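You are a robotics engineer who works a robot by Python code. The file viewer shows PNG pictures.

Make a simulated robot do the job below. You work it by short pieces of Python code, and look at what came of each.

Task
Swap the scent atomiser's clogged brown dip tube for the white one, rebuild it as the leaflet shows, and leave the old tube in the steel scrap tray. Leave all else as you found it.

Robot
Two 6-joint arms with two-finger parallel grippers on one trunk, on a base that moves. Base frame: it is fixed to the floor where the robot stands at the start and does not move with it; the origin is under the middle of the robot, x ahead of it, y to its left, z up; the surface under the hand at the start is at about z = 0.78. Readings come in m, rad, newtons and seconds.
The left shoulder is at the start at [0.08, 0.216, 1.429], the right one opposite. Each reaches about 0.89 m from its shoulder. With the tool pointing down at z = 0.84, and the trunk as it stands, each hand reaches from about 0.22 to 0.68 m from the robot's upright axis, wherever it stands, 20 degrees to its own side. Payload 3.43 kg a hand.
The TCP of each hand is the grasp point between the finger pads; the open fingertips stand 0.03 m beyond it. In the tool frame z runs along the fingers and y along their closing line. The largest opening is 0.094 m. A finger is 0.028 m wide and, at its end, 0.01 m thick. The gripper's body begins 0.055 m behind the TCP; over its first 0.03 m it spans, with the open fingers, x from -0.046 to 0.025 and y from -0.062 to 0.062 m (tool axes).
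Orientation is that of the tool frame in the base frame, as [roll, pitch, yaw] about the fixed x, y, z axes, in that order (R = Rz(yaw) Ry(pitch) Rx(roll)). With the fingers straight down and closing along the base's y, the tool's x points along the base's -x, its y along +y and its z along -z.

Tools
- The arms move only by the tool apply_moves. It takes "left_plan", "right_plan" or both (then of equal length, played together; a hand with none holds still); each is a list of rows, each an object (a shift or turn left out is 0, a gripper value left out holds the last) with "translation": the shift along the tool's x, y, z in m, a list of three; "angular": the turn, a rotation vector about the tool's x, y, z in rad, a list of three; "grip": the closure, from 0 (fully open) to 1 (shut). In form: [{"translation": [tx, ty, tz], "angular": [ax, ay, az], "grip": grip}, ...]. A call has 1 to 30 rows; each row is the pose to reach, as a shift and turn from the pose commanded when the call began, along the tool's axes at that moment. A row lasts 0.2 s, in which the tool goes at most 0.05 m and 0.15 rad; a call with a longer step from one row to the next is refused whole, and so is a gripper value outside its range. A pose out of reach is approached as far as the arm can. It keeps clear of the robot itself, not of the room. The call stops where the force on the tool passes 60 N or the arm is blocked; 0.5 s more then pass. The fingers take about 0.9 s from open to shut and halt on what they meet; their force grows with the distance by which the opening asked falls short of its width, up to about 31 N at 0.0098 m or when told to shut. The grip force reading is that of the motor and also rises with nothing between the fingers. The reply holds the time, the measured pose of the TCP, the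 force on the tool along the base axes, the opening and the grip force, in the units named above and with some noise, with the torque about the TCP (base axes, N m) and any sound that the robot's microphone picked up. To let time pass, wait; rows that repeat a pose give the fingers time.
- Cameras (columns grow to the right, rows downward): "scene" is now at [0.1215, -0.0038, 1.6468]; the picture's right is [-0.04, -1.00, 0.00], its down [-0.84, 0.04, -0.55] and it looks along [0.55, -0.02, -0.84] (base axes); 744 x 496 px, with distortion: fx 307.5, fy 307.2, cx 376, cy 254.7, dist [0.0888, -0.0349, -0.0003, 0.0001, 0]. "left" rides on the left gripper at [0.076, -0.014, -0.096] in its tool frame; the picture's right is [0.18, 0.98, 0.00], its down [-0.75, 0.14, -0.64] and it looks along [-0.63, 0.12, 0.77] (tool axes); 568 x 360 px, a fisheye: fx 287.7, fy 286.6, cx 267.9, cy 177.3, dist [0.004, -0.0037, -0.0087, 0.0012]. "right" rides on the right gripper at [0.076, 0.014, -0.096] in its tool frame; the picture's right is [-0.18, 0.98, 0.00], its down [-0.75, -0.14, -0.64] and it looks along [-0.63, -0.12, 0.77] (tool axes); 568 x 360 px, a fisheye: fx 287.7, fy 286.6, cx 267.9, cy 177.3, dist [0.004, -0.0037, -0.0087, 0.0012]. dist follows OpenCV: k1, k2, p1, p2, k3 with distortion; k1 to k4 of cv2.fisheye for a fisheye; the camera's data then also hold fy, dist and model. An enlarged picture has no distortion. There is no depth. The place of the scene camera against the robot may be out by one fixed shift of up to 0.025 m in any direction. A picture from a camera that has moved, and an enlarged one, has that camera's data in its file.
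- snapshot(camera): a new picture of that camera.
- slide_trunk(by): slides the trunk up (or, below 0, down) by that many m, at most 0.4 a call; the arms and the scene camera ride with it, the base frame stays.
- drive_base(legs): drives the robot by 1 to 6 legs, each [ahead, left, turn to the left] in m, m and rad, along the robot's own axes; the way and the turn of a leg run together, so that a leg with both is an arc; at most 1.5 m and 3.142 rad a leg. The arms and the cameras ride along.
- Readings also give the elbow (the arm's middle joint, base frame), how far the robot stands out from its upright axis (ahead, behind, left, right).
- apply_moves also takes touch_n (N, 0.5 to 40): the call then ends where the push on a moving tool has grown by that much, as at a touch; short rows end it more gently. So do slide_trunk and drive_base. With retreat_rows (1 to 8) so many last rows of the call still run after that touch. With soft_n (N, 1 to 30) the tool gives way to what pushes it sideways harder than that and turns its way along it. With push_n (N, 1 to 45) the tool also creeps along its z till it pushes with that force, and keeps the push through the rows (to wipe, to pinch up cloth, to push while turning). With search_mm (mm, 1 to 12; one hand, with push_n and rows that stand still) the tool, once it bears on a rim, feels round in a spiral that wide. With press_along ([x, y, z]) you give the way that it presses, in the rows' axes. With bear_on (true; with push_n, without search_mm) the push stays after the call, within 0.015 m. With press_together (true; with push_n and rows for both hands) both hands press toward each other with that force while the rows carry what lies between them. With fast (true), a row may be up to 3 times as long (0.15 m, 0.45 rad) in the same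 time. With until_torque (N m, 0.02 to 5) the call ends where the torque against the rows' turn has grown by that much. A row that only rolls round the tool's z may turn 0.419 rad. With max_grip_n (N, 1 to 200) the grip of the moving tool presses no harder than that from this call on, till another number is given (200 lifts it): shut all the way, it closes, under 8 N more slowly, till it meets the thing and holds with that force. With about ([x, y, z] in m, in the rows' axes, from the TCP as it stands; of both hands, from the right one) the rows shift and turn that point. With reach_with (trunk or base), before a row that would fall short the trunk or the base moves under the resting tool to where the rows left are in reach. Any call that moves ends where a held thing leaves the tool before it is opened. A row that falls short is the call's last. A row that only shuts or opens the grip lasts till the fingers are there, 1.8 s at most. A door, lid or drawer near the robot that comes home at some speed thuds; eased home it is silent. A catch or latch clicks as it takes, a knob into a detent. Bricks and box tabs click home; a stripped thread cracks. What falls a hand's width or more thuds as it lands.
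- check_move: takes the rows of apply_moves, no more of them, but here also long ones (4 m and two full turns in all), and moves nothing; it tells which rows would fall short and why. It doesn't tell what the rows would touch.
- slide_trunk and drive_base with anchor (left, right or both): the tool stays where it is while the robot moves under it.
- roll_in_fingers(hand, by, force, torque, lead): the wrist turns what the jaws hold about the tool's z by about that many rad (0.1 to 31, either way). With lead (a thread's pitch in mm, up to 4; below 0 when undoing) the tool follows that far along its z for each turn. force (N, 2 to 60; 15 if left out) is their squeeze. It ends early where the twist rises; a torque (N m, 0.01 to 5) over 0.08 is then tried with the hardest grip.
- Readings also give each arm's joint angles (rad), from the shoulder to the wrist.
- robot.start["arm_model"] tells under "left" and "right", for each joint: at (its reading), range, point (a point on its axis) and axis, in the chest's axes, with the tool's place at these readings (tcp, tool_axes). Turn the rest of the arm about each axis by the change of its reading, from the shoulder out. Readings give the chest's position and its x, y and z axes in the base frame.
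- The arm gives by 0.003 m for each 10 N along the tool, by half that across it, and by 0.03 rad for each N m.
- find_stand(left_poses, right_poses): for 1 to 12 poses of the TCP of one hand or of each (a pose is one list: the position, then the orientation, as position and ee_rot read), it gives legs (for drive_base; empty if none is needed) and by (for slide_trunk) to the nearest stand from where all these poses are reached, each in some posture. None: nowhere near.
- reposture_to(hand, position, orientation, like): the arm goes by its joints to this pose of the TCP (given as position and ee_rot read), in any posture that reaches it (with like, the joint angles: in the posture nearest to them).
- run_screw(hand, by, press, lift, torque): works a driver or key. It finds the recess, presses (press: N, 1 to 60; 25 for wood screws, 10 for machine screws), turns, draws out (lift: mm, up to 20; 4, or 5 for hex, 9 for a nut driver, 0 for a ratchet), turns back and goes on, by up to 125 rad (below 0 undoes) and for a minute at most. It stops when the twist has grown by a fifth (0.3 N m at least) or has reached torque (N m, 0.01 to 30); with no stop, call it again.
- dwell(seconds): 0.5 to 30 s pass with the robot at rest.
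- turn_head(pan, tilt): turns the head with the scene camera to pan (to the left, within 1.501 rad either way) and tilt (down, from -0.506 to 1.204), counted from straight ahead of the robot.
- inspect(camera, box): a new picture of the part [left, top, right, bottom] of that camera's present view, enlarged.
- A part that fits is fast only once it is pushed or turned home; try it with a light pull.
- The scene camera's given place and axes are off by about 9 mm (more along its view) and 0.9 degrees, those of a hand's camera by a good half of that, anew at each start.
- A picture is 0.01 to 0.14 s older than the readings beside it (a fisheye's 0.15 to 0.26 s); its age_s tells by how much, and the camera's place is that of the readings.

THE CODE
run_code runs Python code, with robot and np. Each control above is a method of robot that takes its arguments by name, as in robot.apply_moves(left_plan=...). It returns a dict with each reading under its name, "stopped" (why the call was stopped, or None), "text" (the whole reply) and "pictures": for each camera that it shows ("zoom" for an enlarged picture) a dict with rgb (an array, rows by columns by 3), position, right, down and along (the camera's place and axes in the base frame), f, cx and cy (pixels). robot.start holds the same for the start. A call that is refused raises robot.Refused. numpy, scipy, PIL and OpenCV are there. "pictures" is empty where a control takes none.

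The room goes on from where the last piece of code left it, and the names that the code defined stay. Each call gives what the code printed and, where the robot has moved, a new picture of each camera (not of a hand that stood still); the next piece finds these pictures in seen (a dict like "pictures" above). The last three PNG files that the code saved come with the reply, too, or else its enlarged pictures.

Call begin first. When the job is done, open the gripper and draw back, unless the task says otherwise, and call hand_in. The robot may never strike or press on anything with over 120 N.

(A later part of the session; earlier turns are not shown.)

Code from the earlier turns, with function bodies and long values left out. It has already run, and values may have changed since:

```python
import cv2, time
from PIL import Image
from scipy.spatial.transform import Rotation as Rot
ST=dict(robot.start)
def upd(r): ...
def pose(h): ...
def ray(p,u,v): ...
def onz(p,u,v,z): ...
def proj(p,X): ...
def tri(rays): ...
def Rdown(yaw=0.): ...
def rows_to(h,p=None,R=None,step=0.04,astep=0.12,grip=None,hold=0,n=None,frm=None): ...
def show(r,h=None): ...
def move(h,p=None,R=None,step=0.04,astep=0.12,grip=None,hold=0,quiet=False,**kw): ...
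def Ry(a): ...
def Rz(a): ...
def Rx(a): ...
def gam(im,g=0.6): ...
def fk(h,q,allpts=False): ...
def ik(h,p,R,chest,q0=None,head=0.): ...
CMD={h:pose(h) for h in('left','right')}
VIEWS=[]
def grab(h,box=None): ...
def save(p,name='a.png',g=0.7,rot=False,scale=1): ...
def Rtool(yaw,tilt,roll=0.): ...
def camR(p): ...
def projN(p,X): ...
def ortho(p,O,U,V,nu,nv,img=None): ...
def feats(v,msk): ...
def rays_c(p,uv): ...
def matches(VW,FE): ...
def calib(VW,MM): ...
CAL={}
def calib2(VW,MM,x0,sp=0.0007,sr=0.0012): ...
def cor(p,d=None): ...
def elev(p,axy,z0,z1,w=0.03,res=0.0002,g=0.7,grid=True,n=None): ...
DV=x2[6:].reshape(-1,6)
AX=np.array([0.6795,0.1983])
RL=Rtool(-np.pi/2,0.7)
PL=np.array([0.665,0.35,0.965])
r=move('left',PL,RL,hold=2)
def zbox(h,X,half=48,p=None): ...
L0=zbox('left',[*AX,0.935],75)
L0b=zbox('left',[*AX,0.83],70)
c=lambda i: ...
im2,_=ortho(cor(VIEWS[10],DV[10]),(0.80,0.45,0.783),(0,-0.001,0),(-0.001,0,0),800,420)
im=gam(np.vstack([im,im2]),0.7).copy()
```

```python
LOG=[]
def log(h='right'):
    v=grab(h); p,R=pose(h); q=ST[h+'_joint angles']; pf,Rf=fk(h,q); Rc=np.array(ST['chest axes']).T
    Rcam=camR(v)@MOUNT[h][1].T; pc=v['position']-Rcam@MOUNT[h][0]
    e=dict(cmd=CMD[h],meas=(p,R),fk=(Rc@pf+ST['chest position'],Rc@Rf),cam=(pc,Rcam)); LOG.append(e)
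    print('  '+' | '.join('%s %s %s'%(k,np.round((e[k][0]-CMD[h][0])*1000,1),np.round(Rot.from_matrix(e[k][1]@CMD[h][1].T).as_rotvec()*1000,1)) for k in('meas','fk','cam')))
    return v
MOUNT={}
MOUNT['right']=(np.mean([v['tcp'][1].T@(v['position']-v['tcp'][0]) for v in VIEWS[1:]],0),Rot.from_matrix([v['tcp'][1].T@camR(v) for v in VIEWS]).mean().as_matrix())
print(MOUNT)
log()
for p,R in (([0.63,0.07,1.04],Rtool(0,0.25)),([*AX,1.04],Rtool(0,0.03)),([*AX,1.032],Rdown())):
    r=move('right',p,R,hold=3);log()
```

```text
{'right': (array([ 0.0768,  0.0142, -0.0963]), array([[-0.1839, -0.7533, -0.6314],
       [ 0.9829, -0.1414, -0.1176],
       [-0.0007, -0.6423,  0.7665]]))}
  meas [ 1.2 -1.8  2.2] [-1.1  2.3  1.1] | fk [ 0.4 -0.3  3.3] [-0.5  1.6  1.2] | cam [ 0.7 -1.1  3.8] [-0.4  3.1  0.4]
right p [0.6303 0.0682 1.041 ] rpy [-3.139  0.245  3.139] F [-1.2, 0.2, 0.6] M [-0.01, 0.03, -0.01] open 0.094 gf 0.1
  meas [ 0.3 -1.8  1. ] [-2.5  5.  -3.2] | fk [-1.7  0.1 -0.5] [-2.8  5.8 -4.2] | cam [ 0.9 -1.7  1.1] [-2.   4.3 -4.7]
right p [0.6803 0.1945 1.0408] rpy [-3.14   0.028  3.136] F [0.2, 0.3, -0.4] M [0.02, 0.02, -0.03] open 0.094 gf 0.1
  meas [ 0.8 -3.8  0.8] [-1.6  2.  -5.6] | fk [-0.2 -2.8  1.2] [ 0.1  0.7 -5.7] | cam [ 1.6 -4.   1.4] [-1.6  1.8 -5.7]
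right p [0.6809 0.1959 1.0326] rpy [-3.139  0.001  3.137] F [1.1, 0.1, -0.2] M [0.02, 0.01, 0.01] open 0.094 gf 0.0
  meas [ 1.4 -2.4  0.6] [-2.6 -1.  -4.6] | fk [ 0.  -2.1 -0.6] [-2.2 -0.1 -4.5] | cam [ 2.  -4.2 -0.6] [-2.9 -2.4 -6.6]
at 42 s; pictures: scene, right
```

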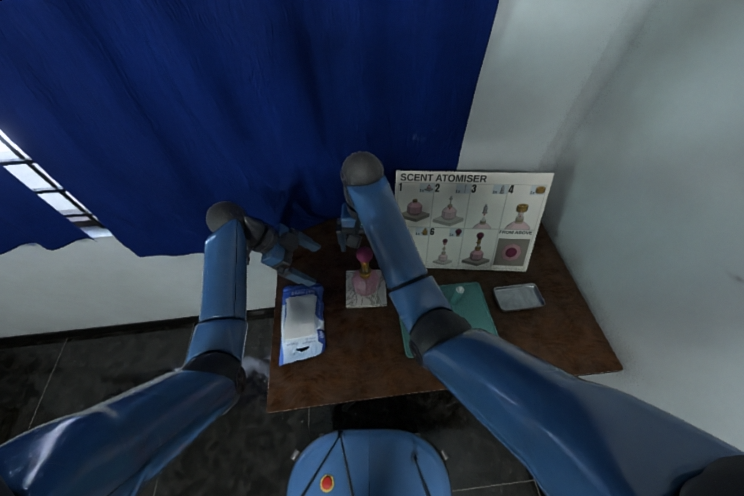

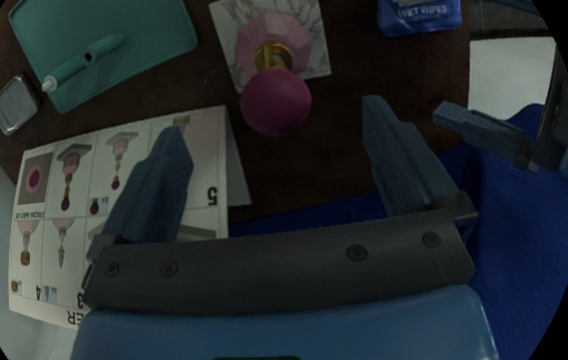

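```python
def resync(h,dp,dr=(0,0,0)):
    p,R=CMD[h]; CMD[h]=(p+np.array(dp)/1000,Rot.from_rotvec(np.array(dr)/1000).as_matrix()@R)
resync('right',(1.4,-3.3,0.4),(-2.2,0,-5.3))
r=move('right',[*AX,1.03],Rdown(),hold=2);log()
r=move('right',[*AX,0.99],Rdown(),step=0.01,hold=3,grip=0.3);log()
def corL(p):
    q=dict(p); Rr_=Rot.from_rotvec([0,-0.006,0]).as_matrix()
    q['position']=p['position']+np.array([-0.0004,-0.005,0.0055])
    for k in('right','down','along'): q[k]=Rr_@p[k]
    q['cor']=True; return q
def sideL(zc=0.935,half=75,z0=0.85,z1=1.0,w=0.04,res=0.0002,axy=None):
    axy=AX if axy is None else axy
    p=corL(zbox('left',[*axy,zc-0.0055],half)); return elev(p,axy,z0,z1,w=w,res=res)[0],p
im,p=sideL()
zr=zbox('right',[*AX,0.96],110)
Image.fromarray(np.hstack([im,elev(corL(L0),AX,0.85,1.0,w=0.04)[0],elev(zr,AX,0.85,1.0,w=0.06,n=(1,0,0))[0]])).save('a.png')
```

```text
right p [0.6798 0.1991 1.0301] rpy [-3.14   0.001 -3.138] F [-0.3, 0.0, -0.6] M [-0.02, -0.02, 0.04] open 0.094 gf 0.0
  meas [0.3 0.8 0.1] [-1.6 -1.   3.6] | fk [-0.5  3.4  2. ] [-1.4 -4.   4.1] | cam [0.4 1.8 0.6] [-1.3 -2.9  5.2]
right p [0.6793 0.2009 0.9896] rpy [-3.14   0.001 -3.138] F [0.2, -0.1, 0.0] M [0.0, -0.02, -0.01] open 0.0661 gf 0.1
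  meas [-0.2  2.6 -0.4] [-1.6 -1.   3.6] | fk [-1.1  4.4  2. ] [-2.3 -0.   4.7] | cam [1.1 3.2 0.4] [-0.6 -1.6  5.1]
at 45 s; pictures: scene, right, a.png
```

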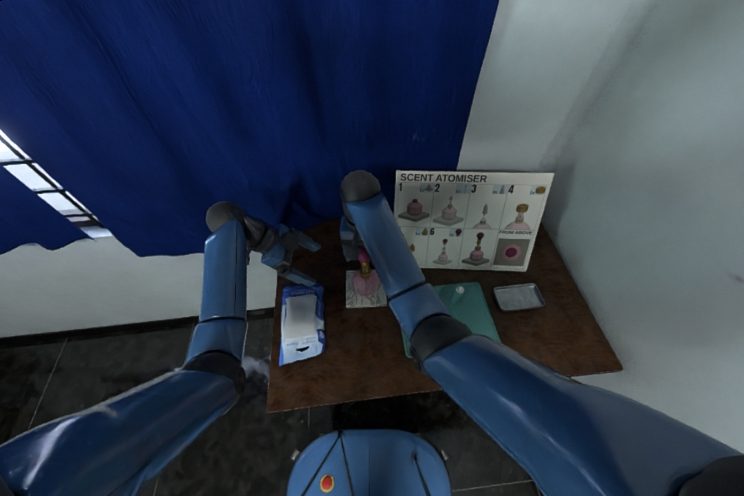

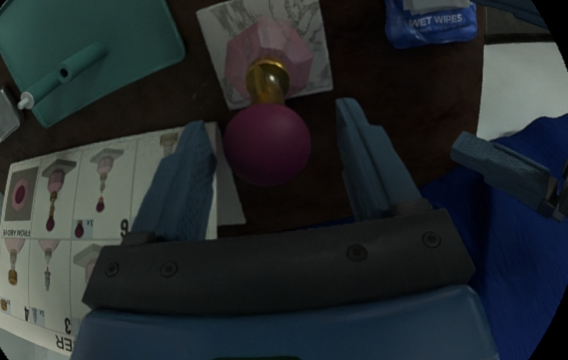

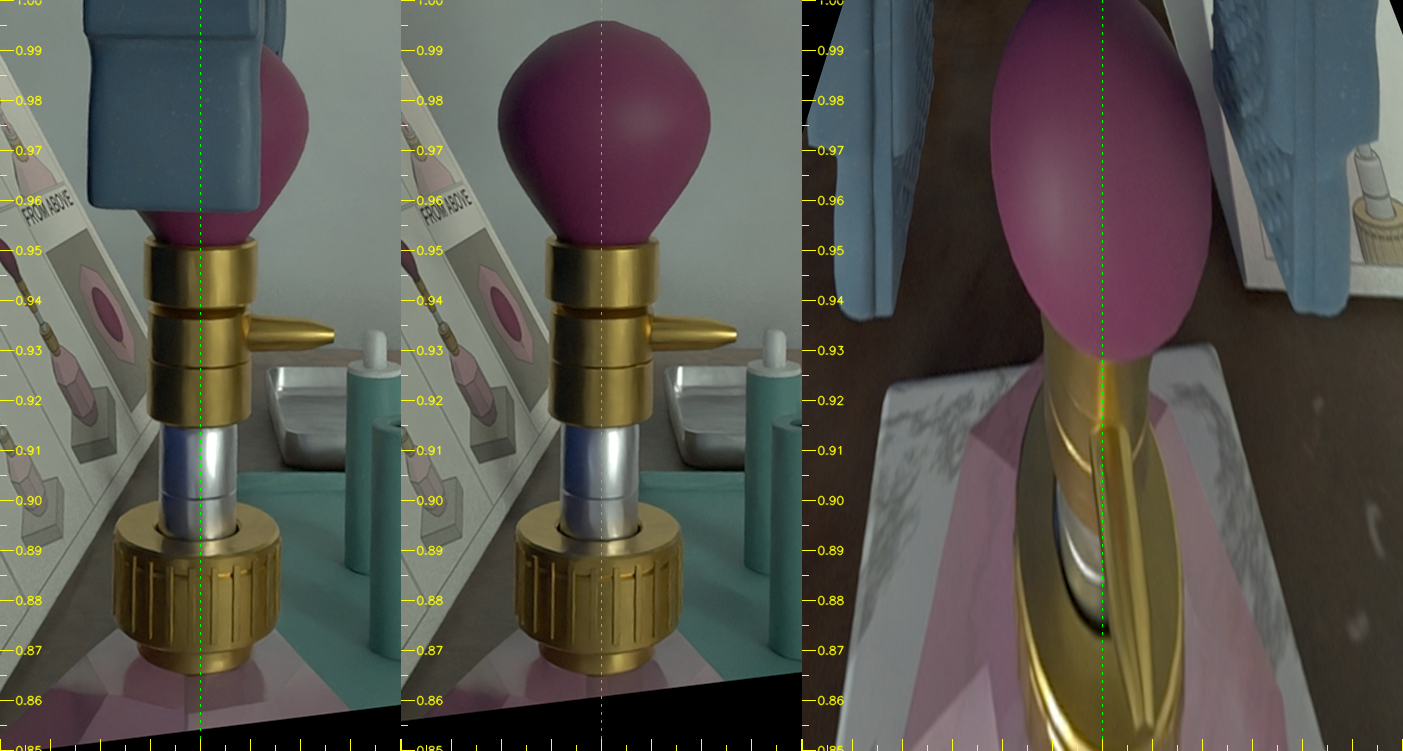

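```python
# swing left eye about the axis
p,R=CMD['left']; A3=np.r_[AX,0]
cl=grab('left')['position']; ang=-np.arctan2(AX[0]-cl[0],cl[1]-AX[1]); print(ang)
r=move('left',A3+Rz(ang)@(p-A3)+[0,-0.005,0],Rz(ang)@R,step=0.01,hold=3)
resync('right',(0,2.3,0),(-1.2,-1,4))
r=move('right',[*AX,0.992],Rdown(),hold=3);log()
r=move('right',[*AX,0.989],Rdown(),hold=3,grip=0.46);log()
def corL(p):
    q=dict(p); Rr_=Rot.from_rotvec([0,0.003,0]).as_matrix()
    q['position']=p['position']+np.array([-0.0004,-0.005,0.0055])
    for k in('right','down','along'): q[k]=Rr_@p[k]
    q['cor']=True; return q
im,p=sideL();print(p['position'])
zr=zbox('right',[*AX,0.96],110)
Image.fromarray(np.hstack([im,elev(zr,AX,0.85,1.0,w=0.06,n=(1,0,0))[0]])).save('a.png')
```

```text
-0.1106163130127401
left p [0.6813 0.3427 0.9651] rpy [3.136 0.696 1.455] F [0.1, 0.1, 0.0] M [-0.03, -0.01, 0.0] open 0.0942 gf 0.0
right p [0.6799 0.198  0.9927] rpy [-3.14   0.001 -3.138] F [-0.6, 0.7, 0.1] M [-0.01, 0.0, -0.01] open 0.0661 gf 0.1
  meas [ 0.4 -0.3  0.7] [-1.6 -1.   3.6] | fk [0.3 1.5 2.2] [-1.  -2.5  4.7] | cam [ 1.2  0.5 -0. ] [-3.1 -0.8  2.8]
right p [0.6803 0.1975 0.989 ] rpy [ 3.134  0.002 -3.139] F [0.5, 0.1, -0.4] M [0.0, 0.01, 0.0] open 0.0507 gf 0.0
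  meas [ 0.8 -0.8  0. ] [ 7.6 -2.   2.6] | fk [0.1 0.  1.4] [ 6.4 -2.5  2.7] | cam [ 1.7 -3.  -1.1] [ 5.7 -1.3  3.8]
[0.6809 0.4591 0.9942]
at 48 s; pictures: scene, right, left, a.png
```

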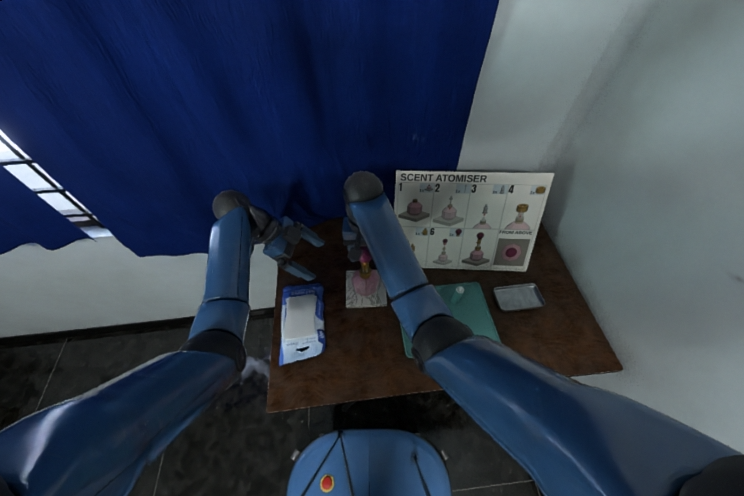

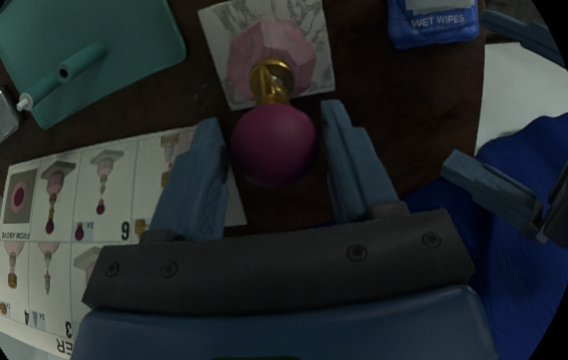

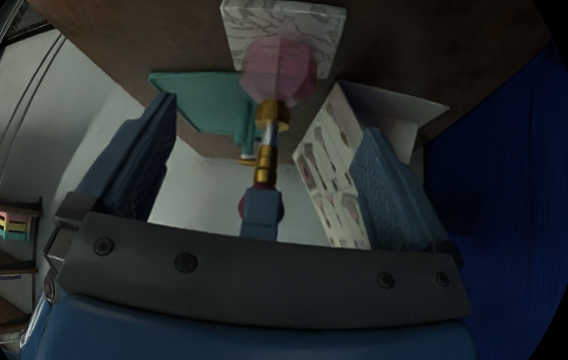

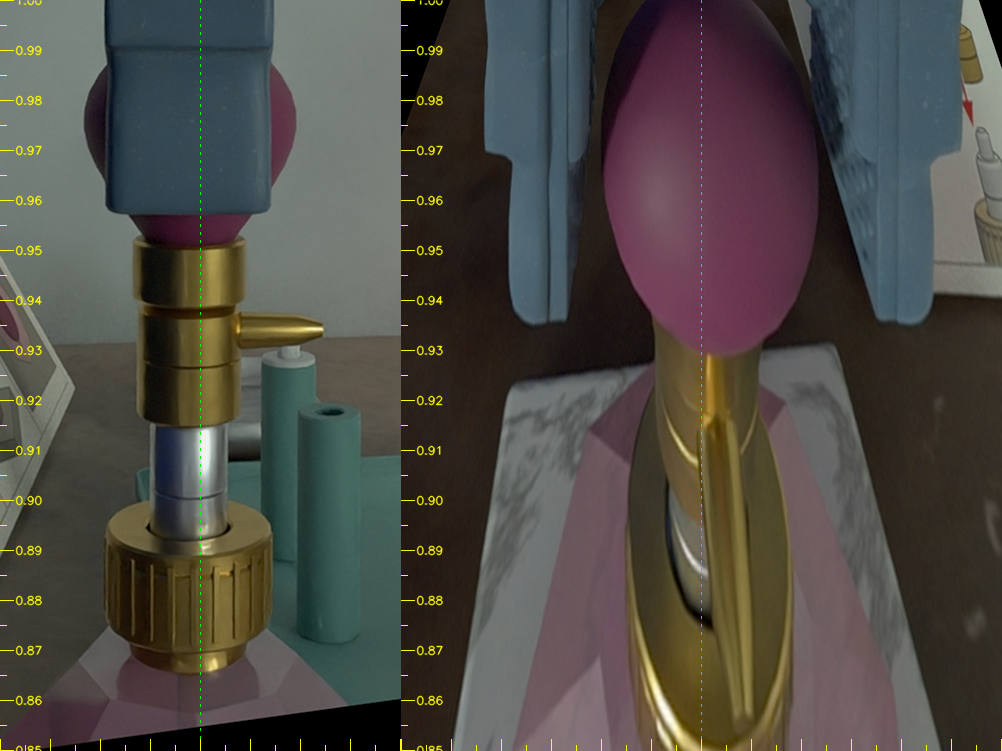

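```python
LFIX=dict(corL(grab('left'))); LFIX['position']=LFIX['position']+[-0.0022,0,0]
def corL(p):
    q=dict(p)
    for k in('position','right','down','along'): q[k]=LFIX[k]
    q['cor']=True; return q
def mf(h='right',s=1.0):
    r=upd(robot.dwell(seconds=s)); F=np.array(r.get(h+'_mean force',r[h+'_wrist_force'])); print('  meanF',F,'M',r[h+'_moment'],'open',r[h+'_opening'],'gf',r[h+'_grasp_force'],'p',r[h+'_position']); return F
F0=mf()
r=move('right',[AX[0],AX[1]-0.0004,0.989],hold=2)
r=move('right',grip=1.0,hold=6,max_grip_n=12)
print(r['text'])
mf();log()
im,p=sideL()
zr=zbox('right',[*AX,0.96],110)
Image.fromarray(np.hstack([im,elev(zr,AX,0.85,1.0,w=0.06,n=(1,0,0))[0]])).save('a.png')
```

```text
meanF [-0.28  0.1  -0.13] M [-0.02, 0.02, -0.02] open 0.0507 gf 0.0 p [0.6803, 0.1974, 0.989]
right p [0.6803 0.1974 0.989 ] rpy [ 3.134  0.002 -3.139] F [-1.3, 0.5, -0.1] M [0.0, -0.02, 0.01] open 0.0507 gf 0.0
right p [0.6802 0.1977 0.9893] rpy [ 3.134  0.    -3.139] F [-0.6, 0.2, 1.0] M [-0.03, 0.02, -0.01] open 0.0414 gf 12.2
t: 51.6
left_position: [0.6805, 0.343, 0.9658]
left_ee_rot: [3.136, 0.696, 1.455]
left_wrist_force: [-0.4, 0.6, 1.0]
left_mean force: [0.11, 0.02, -0.05]
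left_moment: [0.03, 0.02, 0.0]
left_opening: 0.0942
left_grasp_force: 0.1
left_joint angles: [0.136, 0.433, 0.0, 1.278, 0.7, -1.836, -1.677]
left_elbow: [0.3771, 0.4275, 1.1131]
right_position: [0.6802, 0.1977, 0.9893]
right_ee_rot: [3.134, 0.0, -3.139]
right_wrist_force: [-0.6, 0.2, 1.0]
right_mean force: [-0.12, -0.16, 0.57]
right_moment: [-0.03, 0.02, -0.01]
right_opening: 0.0414
right_grasp_force: 12.2
right_joint angles: [-0.431, 0.541, 0.0, 1.326, 0.007, -1.862, 0.435]
right_elbow: [0.3933, 0.0603, 1.1384]
right joints allow a turn about the tool's z of: [2.443, -3.316]
trunk travel left (down, up): [-0.76, 0.08]
robot x, y, heading: [0.1156, 0.1849, 0.005]
stands out: [0.634, 0.412, 0.349, 0.349]
chest position: [0.1156, 0.1873, 1.43]
chest axes: [[1.0, 0.0053, -0.0001], [-0.0053, 1.0, -0.0001], [0.0001, 0.0001, 1.0]]
head pan, tilt: [0.0, 0.991]
  meanF [-0.47 -0.41  0.98] M [-0.04, 0.0, 0.01] open 0.0414 gf 11.4 p [0.6802, 0.1977, 0.9893]
  meas [ 0.7 -0.2  0.3] [7.6 0.  2.6] | fk [0.6 0.6 2. ] [ 6.4 -2.7  2.7] | cam [ 1.7 -2.4 -0.9] [ 5.6 -0.6  3.6]
at 53 s; pictures: scene, right, a.png
```

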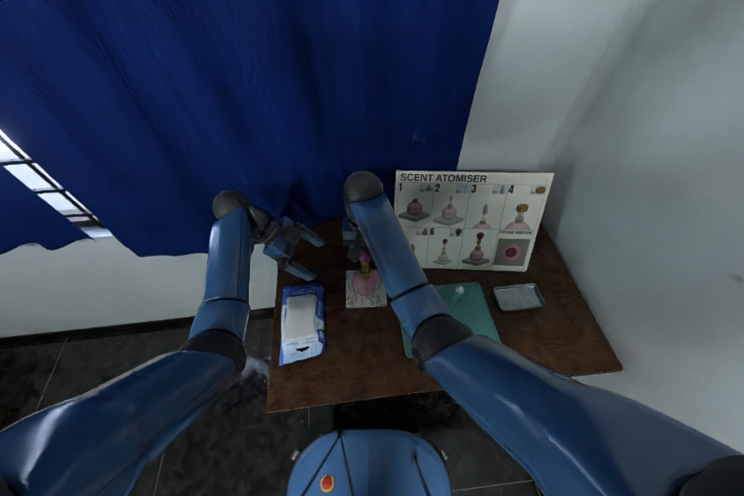

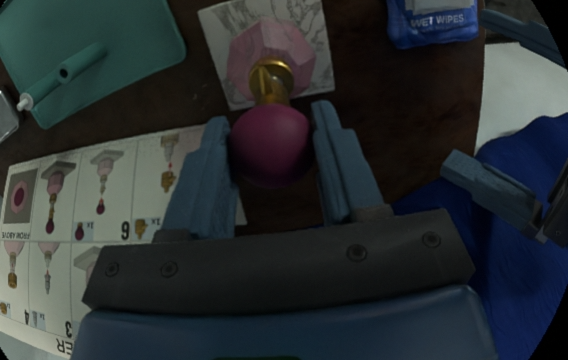

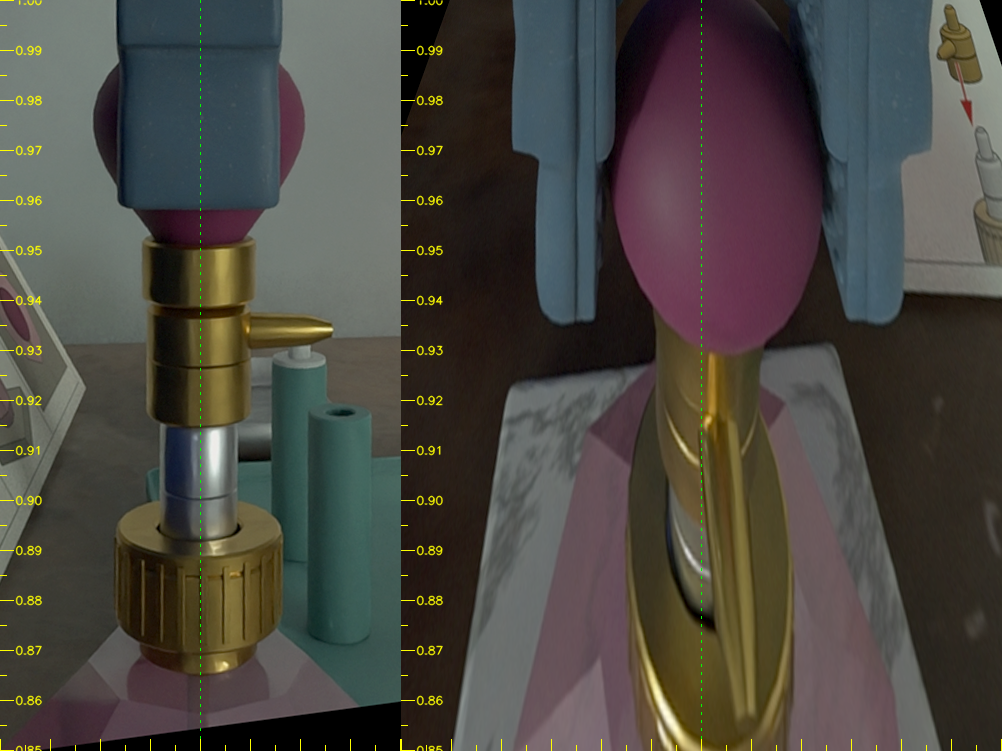

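```python
REF={}
def ref(name,h='right'):
    REF[name]=dict(cmd=CMD[h],meas=pose(h),full=grab(h),zoom=grab(h,[200,20,340,160]),left=corL(zbox('left',[*AX,0.92],75)))
def rel(h,d,**kw):
    return move(h,CMD[h][0]+np.array(d,float),**kw)
rel('right',[0,0.001,0],hold=2,quiet=True)
ref('bulb')
for i in range(5):
    r=rel('right',[0,0,0.001],hold=3,quiet=True); F=r.get('right_mean force'); print(r['right_position'],F,r['right_opening'],r['stopped'],[l for l in r['text'].split('\n') if 'sound' in l or 'hear' in l or 'click' in l])
    if F[2]<-5: break
im,p=sideL()
p2=corL(zbox('left',[*AX,0.82],70))
Image.fromarray(np.hstack([im,elev(p2,AX,0.75,0.90,w=0.08)[0]])).save('a.png')
```

```text
[0.6803, 0.1977, 0.9893] [-0.46, 0.22, -1.27] 0.0414 None []
[0.6802, 0.1972, 0.9894] [-0.46, -1.43, -3.79] 0.041 None []
[0.6784, 0.1988, 0.9927] [0.1, -0.65, 0.19] 0.0412 None ['heard: pop']
[0.679, 0.1973, 0.9908] [0.64, -0.31, -0.41] 0.0412 None []
[0.6801, 0.1995, 0.9936] [-0.23, -0.14, -0.5] 0.0412 None []
at 58 s; pictures: scene, right, a.png
```

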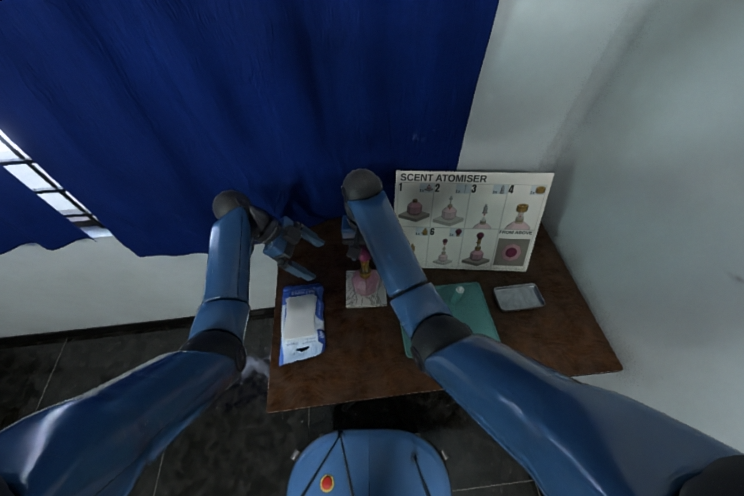

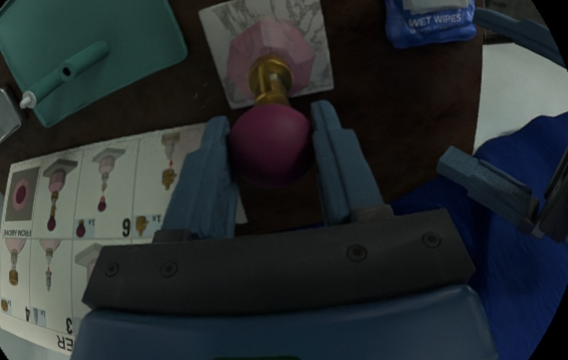

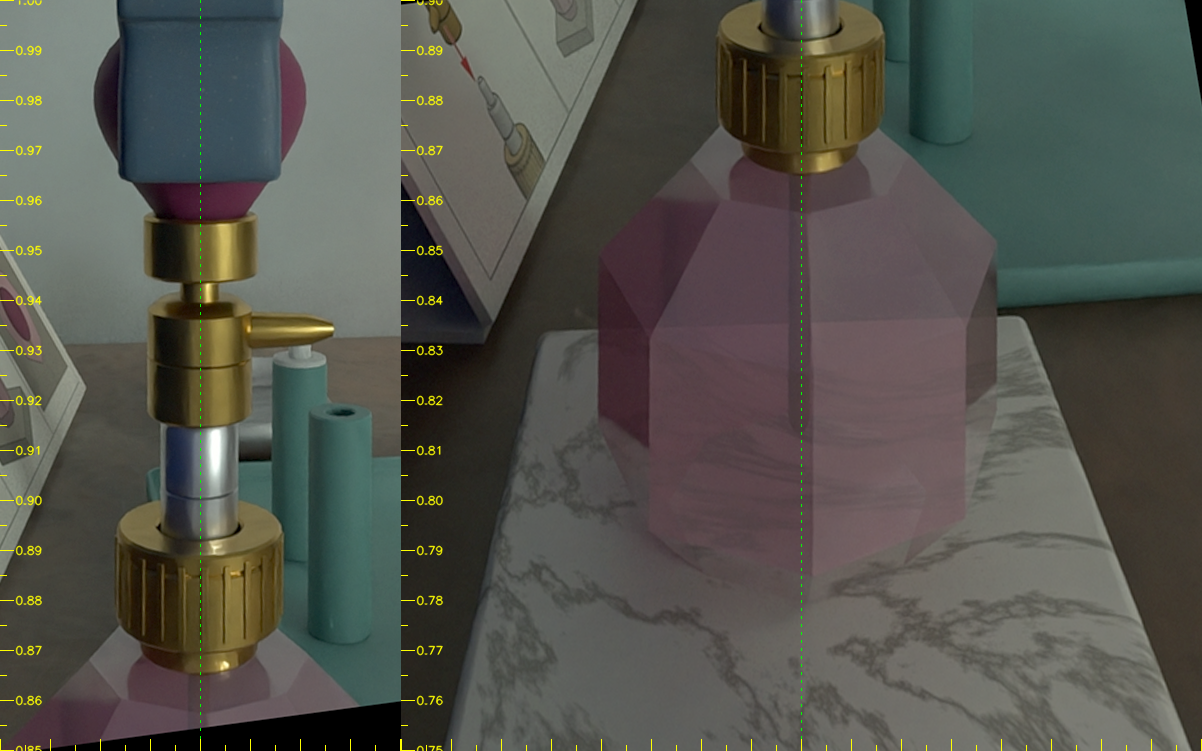

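```python
def heard(r):
    s=[l for l in r['text'].split('\n') if l.startswith('heard')]
    if s: print('  ',s)
def path(h,pts,R=None,step=0.025,hold=2,**kw):
    p0,R0=CMD[h]; rows=[]; cur=p0; R=R0 if R is None else R
    a=Rot.from_matrix(R0.T@R).as_rotvec()
    for P in pts:
        P=np.array(P,float); n=max(1,int(np.ceil(np.linalg.norm(P-cur)/step)))
        for i in range(1,n+1): rows.append({'translation':(R0.T@(cur+(P-cur)*i/n-p0)).tolist()})
        cur=P
    for i,r in enumerate(rows): r['angular']=(a*(i+1)/len(rows)).tolist()
    rows+=[dict(rows[-1]) for _ in range(hold)]
    c=robot.check_move(**{h+'_plan':rows})['text']
    if 'short' in c: print(c); raise RuntimeError('short')
    r=upd(robot.apply_moves(**{h+'_plan':rows},**kw))
    CMD[h]=pose(h) if r['stopped'] else (cur,R)
    show(r,h);heard(r); return r
r=move('right',[*CMD['right'][0][:2],1.012],step=0.005,hold=2)
im,p=sideL(); Image.fromarray(im).save('a.png')
SPOT=dict(bulb=np.array([0.535,0.055]),head=np.array([0.54,-0.012]),collar=np.array([0.545,-0.072]),pump=np.array([0.55,-0.128]))
r=path('right',[[0.665,0.12,1.012],[0.60,0.08,0.955],[*SPOT['bulb'],0.89],[*SPOT['bulb'],0.85]],hold=4);log()
```

```text
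right p [0.6807 0.1991 1.0121] rpy [ 3.138  0.    -3.138] F [0.1, 0.4, -0.6] M [0.0, 0.03, 0.04] open 0.0412 gf 11.2
right p [0.5352 0.0546 0.8529] rpy [ 3.138  0.    -3.138] F [0.2, -0.2, -1.0] M [0.02, 0.01, 0.02] open 0.0412 gf 11.7
  meas [ 0.2 -0.4  2.9] [3.6 0.  3.6] | fk [0.4 1.  4.4] [2.8 0.8 4.6] | cam [ 1.9 -1.1  1.1] [3.8 0.5 4.2]
at 63 s; pictures: scene, right, a.png
```

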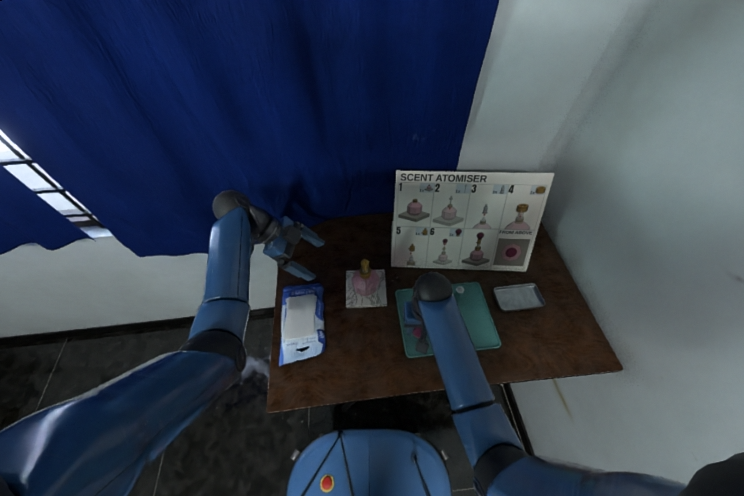

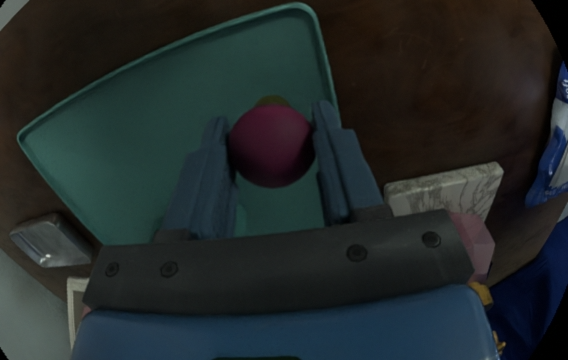

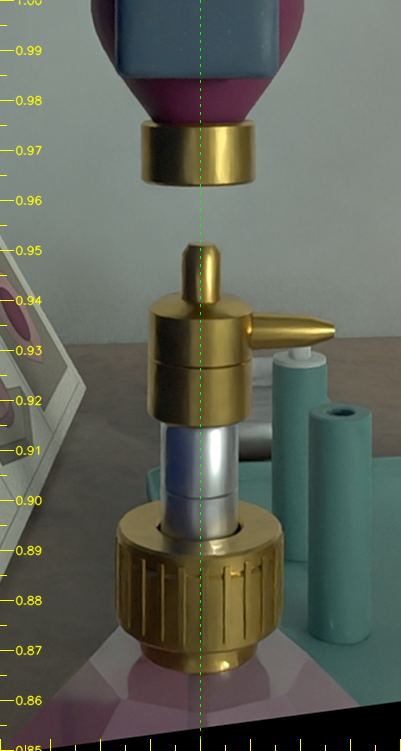

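```python
def creep(h,zmin,flim=1.5,dz=0.001,hold=3,verbose=True,stop_on_sound=False):
    while CMD[h][0][2]>zmin+1e-6:
        r=rel(h,[0,0,-dz],hold=hold,quiet=True); F=np.array(r[h+'_mean force'])
        hs=[l for l in r['text'].split('\n') if l.startswith('heard')]
        if verbose: print('  z %.4f'%CMD[h][0][2],r[h+'_position'],F,r[h+'_moment'],r[h+'_opening'],r['stopped'] or '',hs or '')
        if r['stopped'] or F[2]>flim or (hs and stop_on_sound): return F
    return None
move('right',[*SPOT['bulb'],0.842],step=0.004,hold=2)
creep('right',0.826,1.3)
z=zbox('scene',[*SPOT['bulb'],0.81],42);save(z)
```

```text
right p [0.5348 0.0541 0.8434] rpy [ 3.138  0.    -3.138] F [-0.6, 0.0, -0.4] M [-0.02, -0.01, 0.01] open 0.0412 gf 12.0
  z 0.8410 [0.536, 0.0545, 0.842] [ 0.29  0.22 -0.33] [-0.01, 0.05, -0.01] 0.0412  
  z 0.8400 [0.5355, 0.0563, 0.842] [ 0.12  0.37 -0.14] [0.0, -0.01, 0.0] 0.0412  
  z 0.8390 [0.5347, 0.055, 0.8394] [-0.25 -0.47 -0.27] [0.0, 0.0, 0.0] 0.0412  
  z 0.8380 [0.5341, 0.0564, 0.8393] [-0.06 -0.17 -0.24] [0.03, 0.02, 0.0] 0.0412  
  z 0.8370 [0.5355, 0.0555, 0.8371] [ 0.1   0.12 -0.83] [0.01, 0.0, -0.01] 0.0412  
  z 0.8360 [0.5359, 0.0554, 0.8366] [-0.01 -0.12 -0.05] [-0.01, -0.01, 0.0] 0.0412  
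  z 0.8350 [0.5354, 0.0551, 0.8362] [-0.38  0.41  1.46] [0.0, -0.04, 0.03] 0.0412
at 70 s; pictures: scene, right, a.png
```

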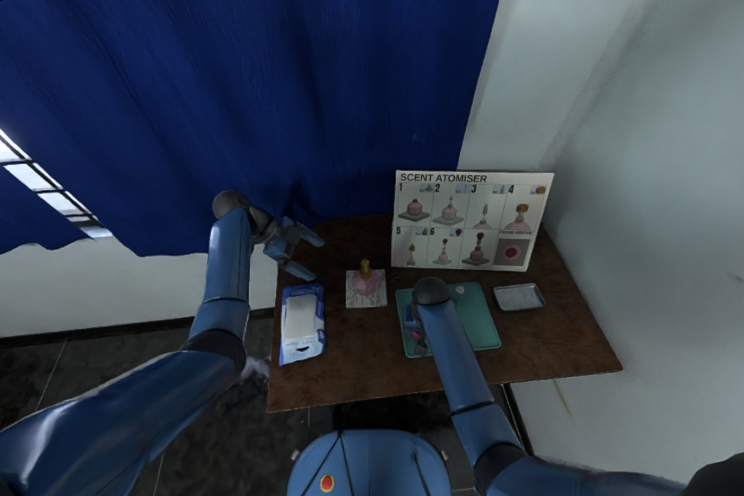

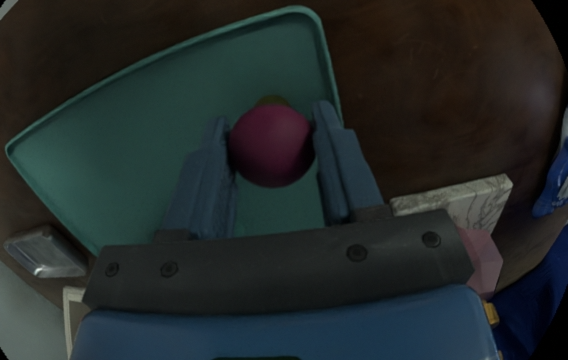

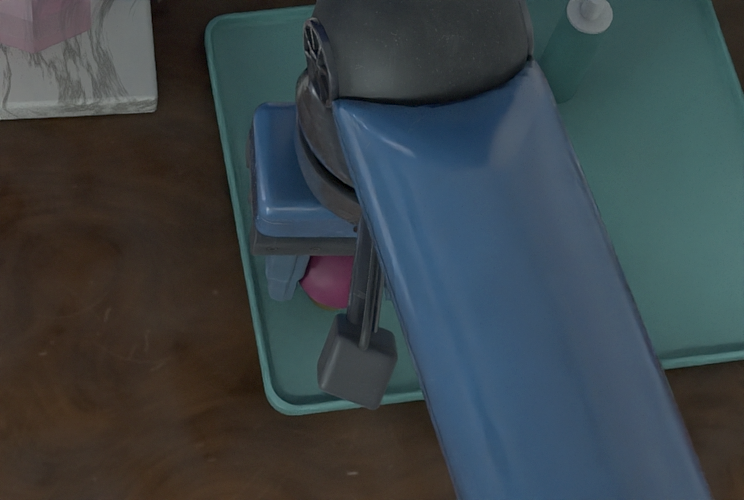

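```python
def gval(w): return float(np.clip(1-w/0.094,0,1))
def release(h,w,n=5):
    w0=ST[h+'_opening']
    rows=[{'grip':gval(w0+0.004+(w-w0-0.004)*i/(n-1))} for i in range(n)]
    r=upd(robot.apply_moves(**{h+'_plan':rows+[rows[-1]]*2}));show(r,h);heard(r);return r
ref('bulb_tray')
release('right',0.058)
za=grab('right',[200,60,340,200])
r=move('right',[*SPOT['bulb'],0.90],step=0.012,hold=1);heard(r)
save(za)
```

```text
right p [0.5358 0.0554 0.8341] rpy [ 3.138  0.    -3.138] F [-0.5, 0.6, -0.4] M [-0.01, -0.04, -0.02] open 0.0579 gf 0.1
right p [0.5343 0.0553 0.9007] rpy [ 3.138  0.    -3.138] F [-0.4, 0.0, -0.4] M [0.02, 0.01, 0.01] open 0.0579 gf 0.0
at 74 s; pictures: scene, right, a.png
```

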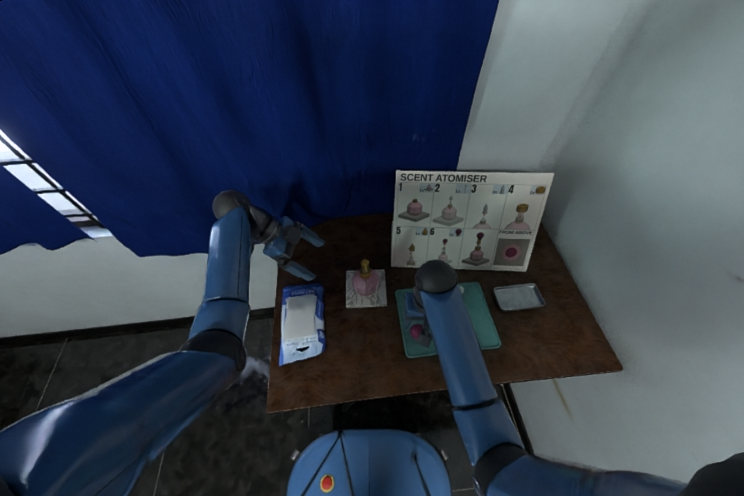

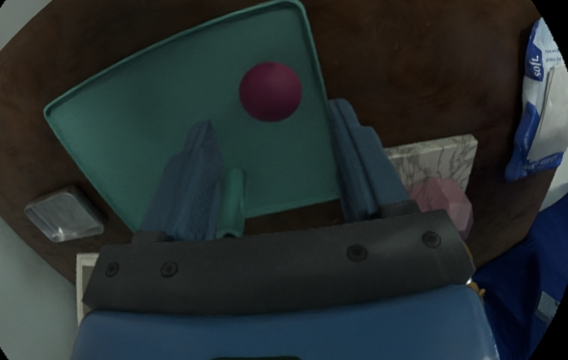

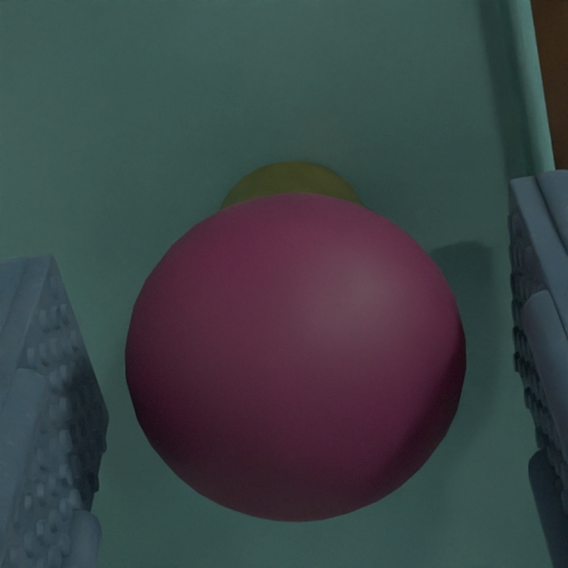

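```python
AXC=np.array([0.6795,0.199])
r=path('right',[[0.60,0.09,0.965],[0.665,0.13,1.0],[*AXC,1.0]],hold=1)
r=move('right',[*AXC,0.951],step=0.008,hold=3,grip=gval(0.034));log()
def both(zc=0.925,z0=0.85,z1=1.0,zr0=None):
    im,p=sideL(zc=zc,z0=z0,z1=z1)
    zr=grab('right',[205,30,345,170])
    b=cv2.resize(gam(zr['rgb'],0.7)[::-1,::-1],(im.shape[0],im.shape[0]),interpolation=cv2.INTER_CUBIC)
    Image.fromarray(np.hstack([im,b])).save('a.png'); return p,zr
# tool-frame rectification for the right camera
TM=(MOUNT['right'][0]+MOUNT['right'][1]@CAL['right'][3:6], MOUNT['right'][1]@Rot.from_rotvec(CAL['right'][:3]).as_matrix())
def intool(p):
    q=dict(p); q['position']=TM[0]; q['right'],q['down'],q['along']=TM[1].T; q['cor']=True; return q
def circ(img,p,c,rad,col=(0,255,0),n=36,flip=True,sc=1):
    for t in np.linspace(0,2*np.pi,n,endpoint=False):
        u,v=projN(p,np.array(c)+rad*np.array([np.cos(t),np.sin(t),0]))
        u=(u+0.5)*sc-0.5;v=(v+0.5)*sc-0.5
        if flip: u=img.shape[1]-1-u;v=img.shape[0]-1-v
        cv2.circle(img,(int(round(u*16)),int(round(v*16))),16,col,-1,cv2.LINE_AA,4)
def both(circles=(),zc=0.925,z0=0.85,z1=1.0,box=(215,35,335,155),left=True,name='a.png'):
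    zr=grab('right',box); H=751
    b=cv2.resize(gam(zr['rgb'],0.65)[::-1,::-1],(H,H),interpolation=cv2.INTER_CUBIC)
    for zt,rad in circles: circ(b,intool(zr),(0,0,zt),rad,sc=H/568)
    p=None
    if left:
        im,p=sideL(zc=zc,z0=z0,z1=z1,res=(z1-z0)/750,w=0.04*(z1-z0)/0.15); b=np.hstack([im,b])
    Image.fromarray(b).save(name); return p,zr
zt=CMD['right'][0][2]
both([(zt-0.9385,0.0103),(zt-0.8955,0.0165)])
```

```text
right p [0.6795 0.1999 1.0014] rpy [ 3.138  0.    -3.138] F [0.6, 0.0, -0.6] M [-0.01, 0.02, -0.03] open 0.0579 gf 0.0
right p [0.6796 0.1979 0.9516] rpy [ 3.14   0.001 -3.137] F [0.7, -0.1, -0.2] M [-0.01, 0.02, -0.01] open 0.0337 gf 0.1
  meas [ 0.1 -1.1  0.6] [ 1.6 -1.   4.6] | fk [0.7 1.4 1.8] [ 0.9 -1.8  3.3] | cam [1.8 0.5 0.5] [ 1.4 -2.8  2.1]
at 79 s; pictures: scene, right, a.png
```

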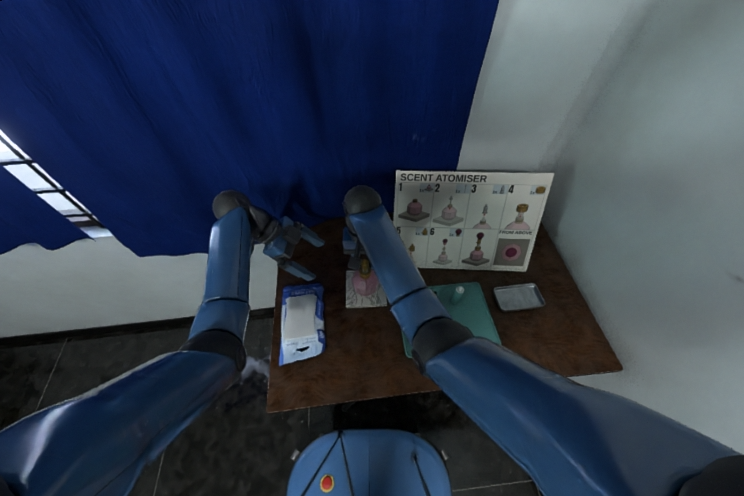

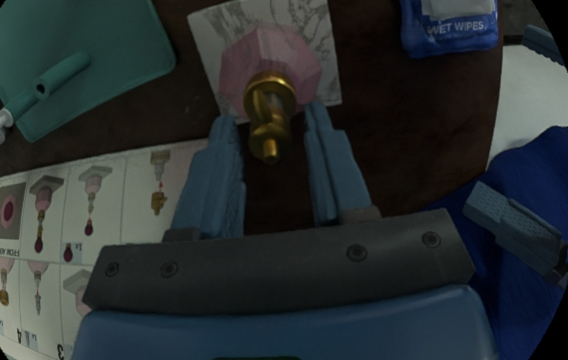

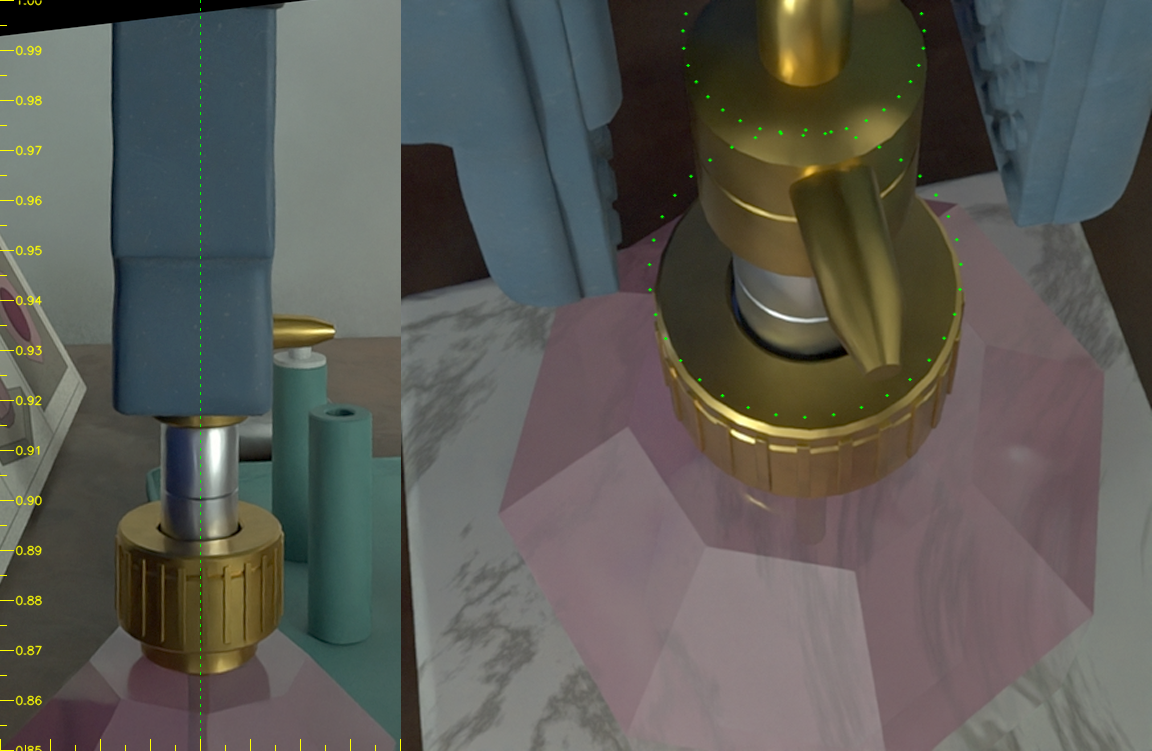

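```python
AXC=np.array([0.6781,0.199])
r=move('right',[*AXC,0.957],hold=1,quiet=True)
r=move('right',[*AXC,0.953],step=0.002,hold=3);log()
p,zr=both([(0.953-0.9385,0.0103),(0.953-0.8955,0.0165)],name='b.png')
r=move('right',grip=1.0,hold=6,max_grip_n=20);heard(r);mf()
p,zr=both([(0.953-0.9385,0.0103),(0.953-0.8955,0.0165)])
```

```text
right p [0.6786 0.199  0.9527] rpy [ 3.14   0.001 -3.137] F [-0.4, -0.1, 0.2] M [0.02, 0.0, 0.0] open 0.0337 gf 0.1
  meas [ 0.5  0.  -0.3] [ 1.6 -1.   4.6] | fk [0.5 0.6 2.4] [ 1.2 -2.8  1.3] | cam [ 0.8 -0.8  0.5] [ 1.1 -1.5  2.5]
right p [0.679  0.1989 0.953 ] rpy [ 3.14   0.003 -3.137] F [1.6, 0.5, 0.8] M [-0.03, -0.09, 0.05] open 0.0199 gf 17.7
  meanF [ 2.16 -0.37  1.42] M [0.01, -0.06, -0.03] open 0.0199 gf 17.8 p [0.6789, 0.1989, 0.9529]
at 84 s; pictures: scene, right, b.png, a.png
```

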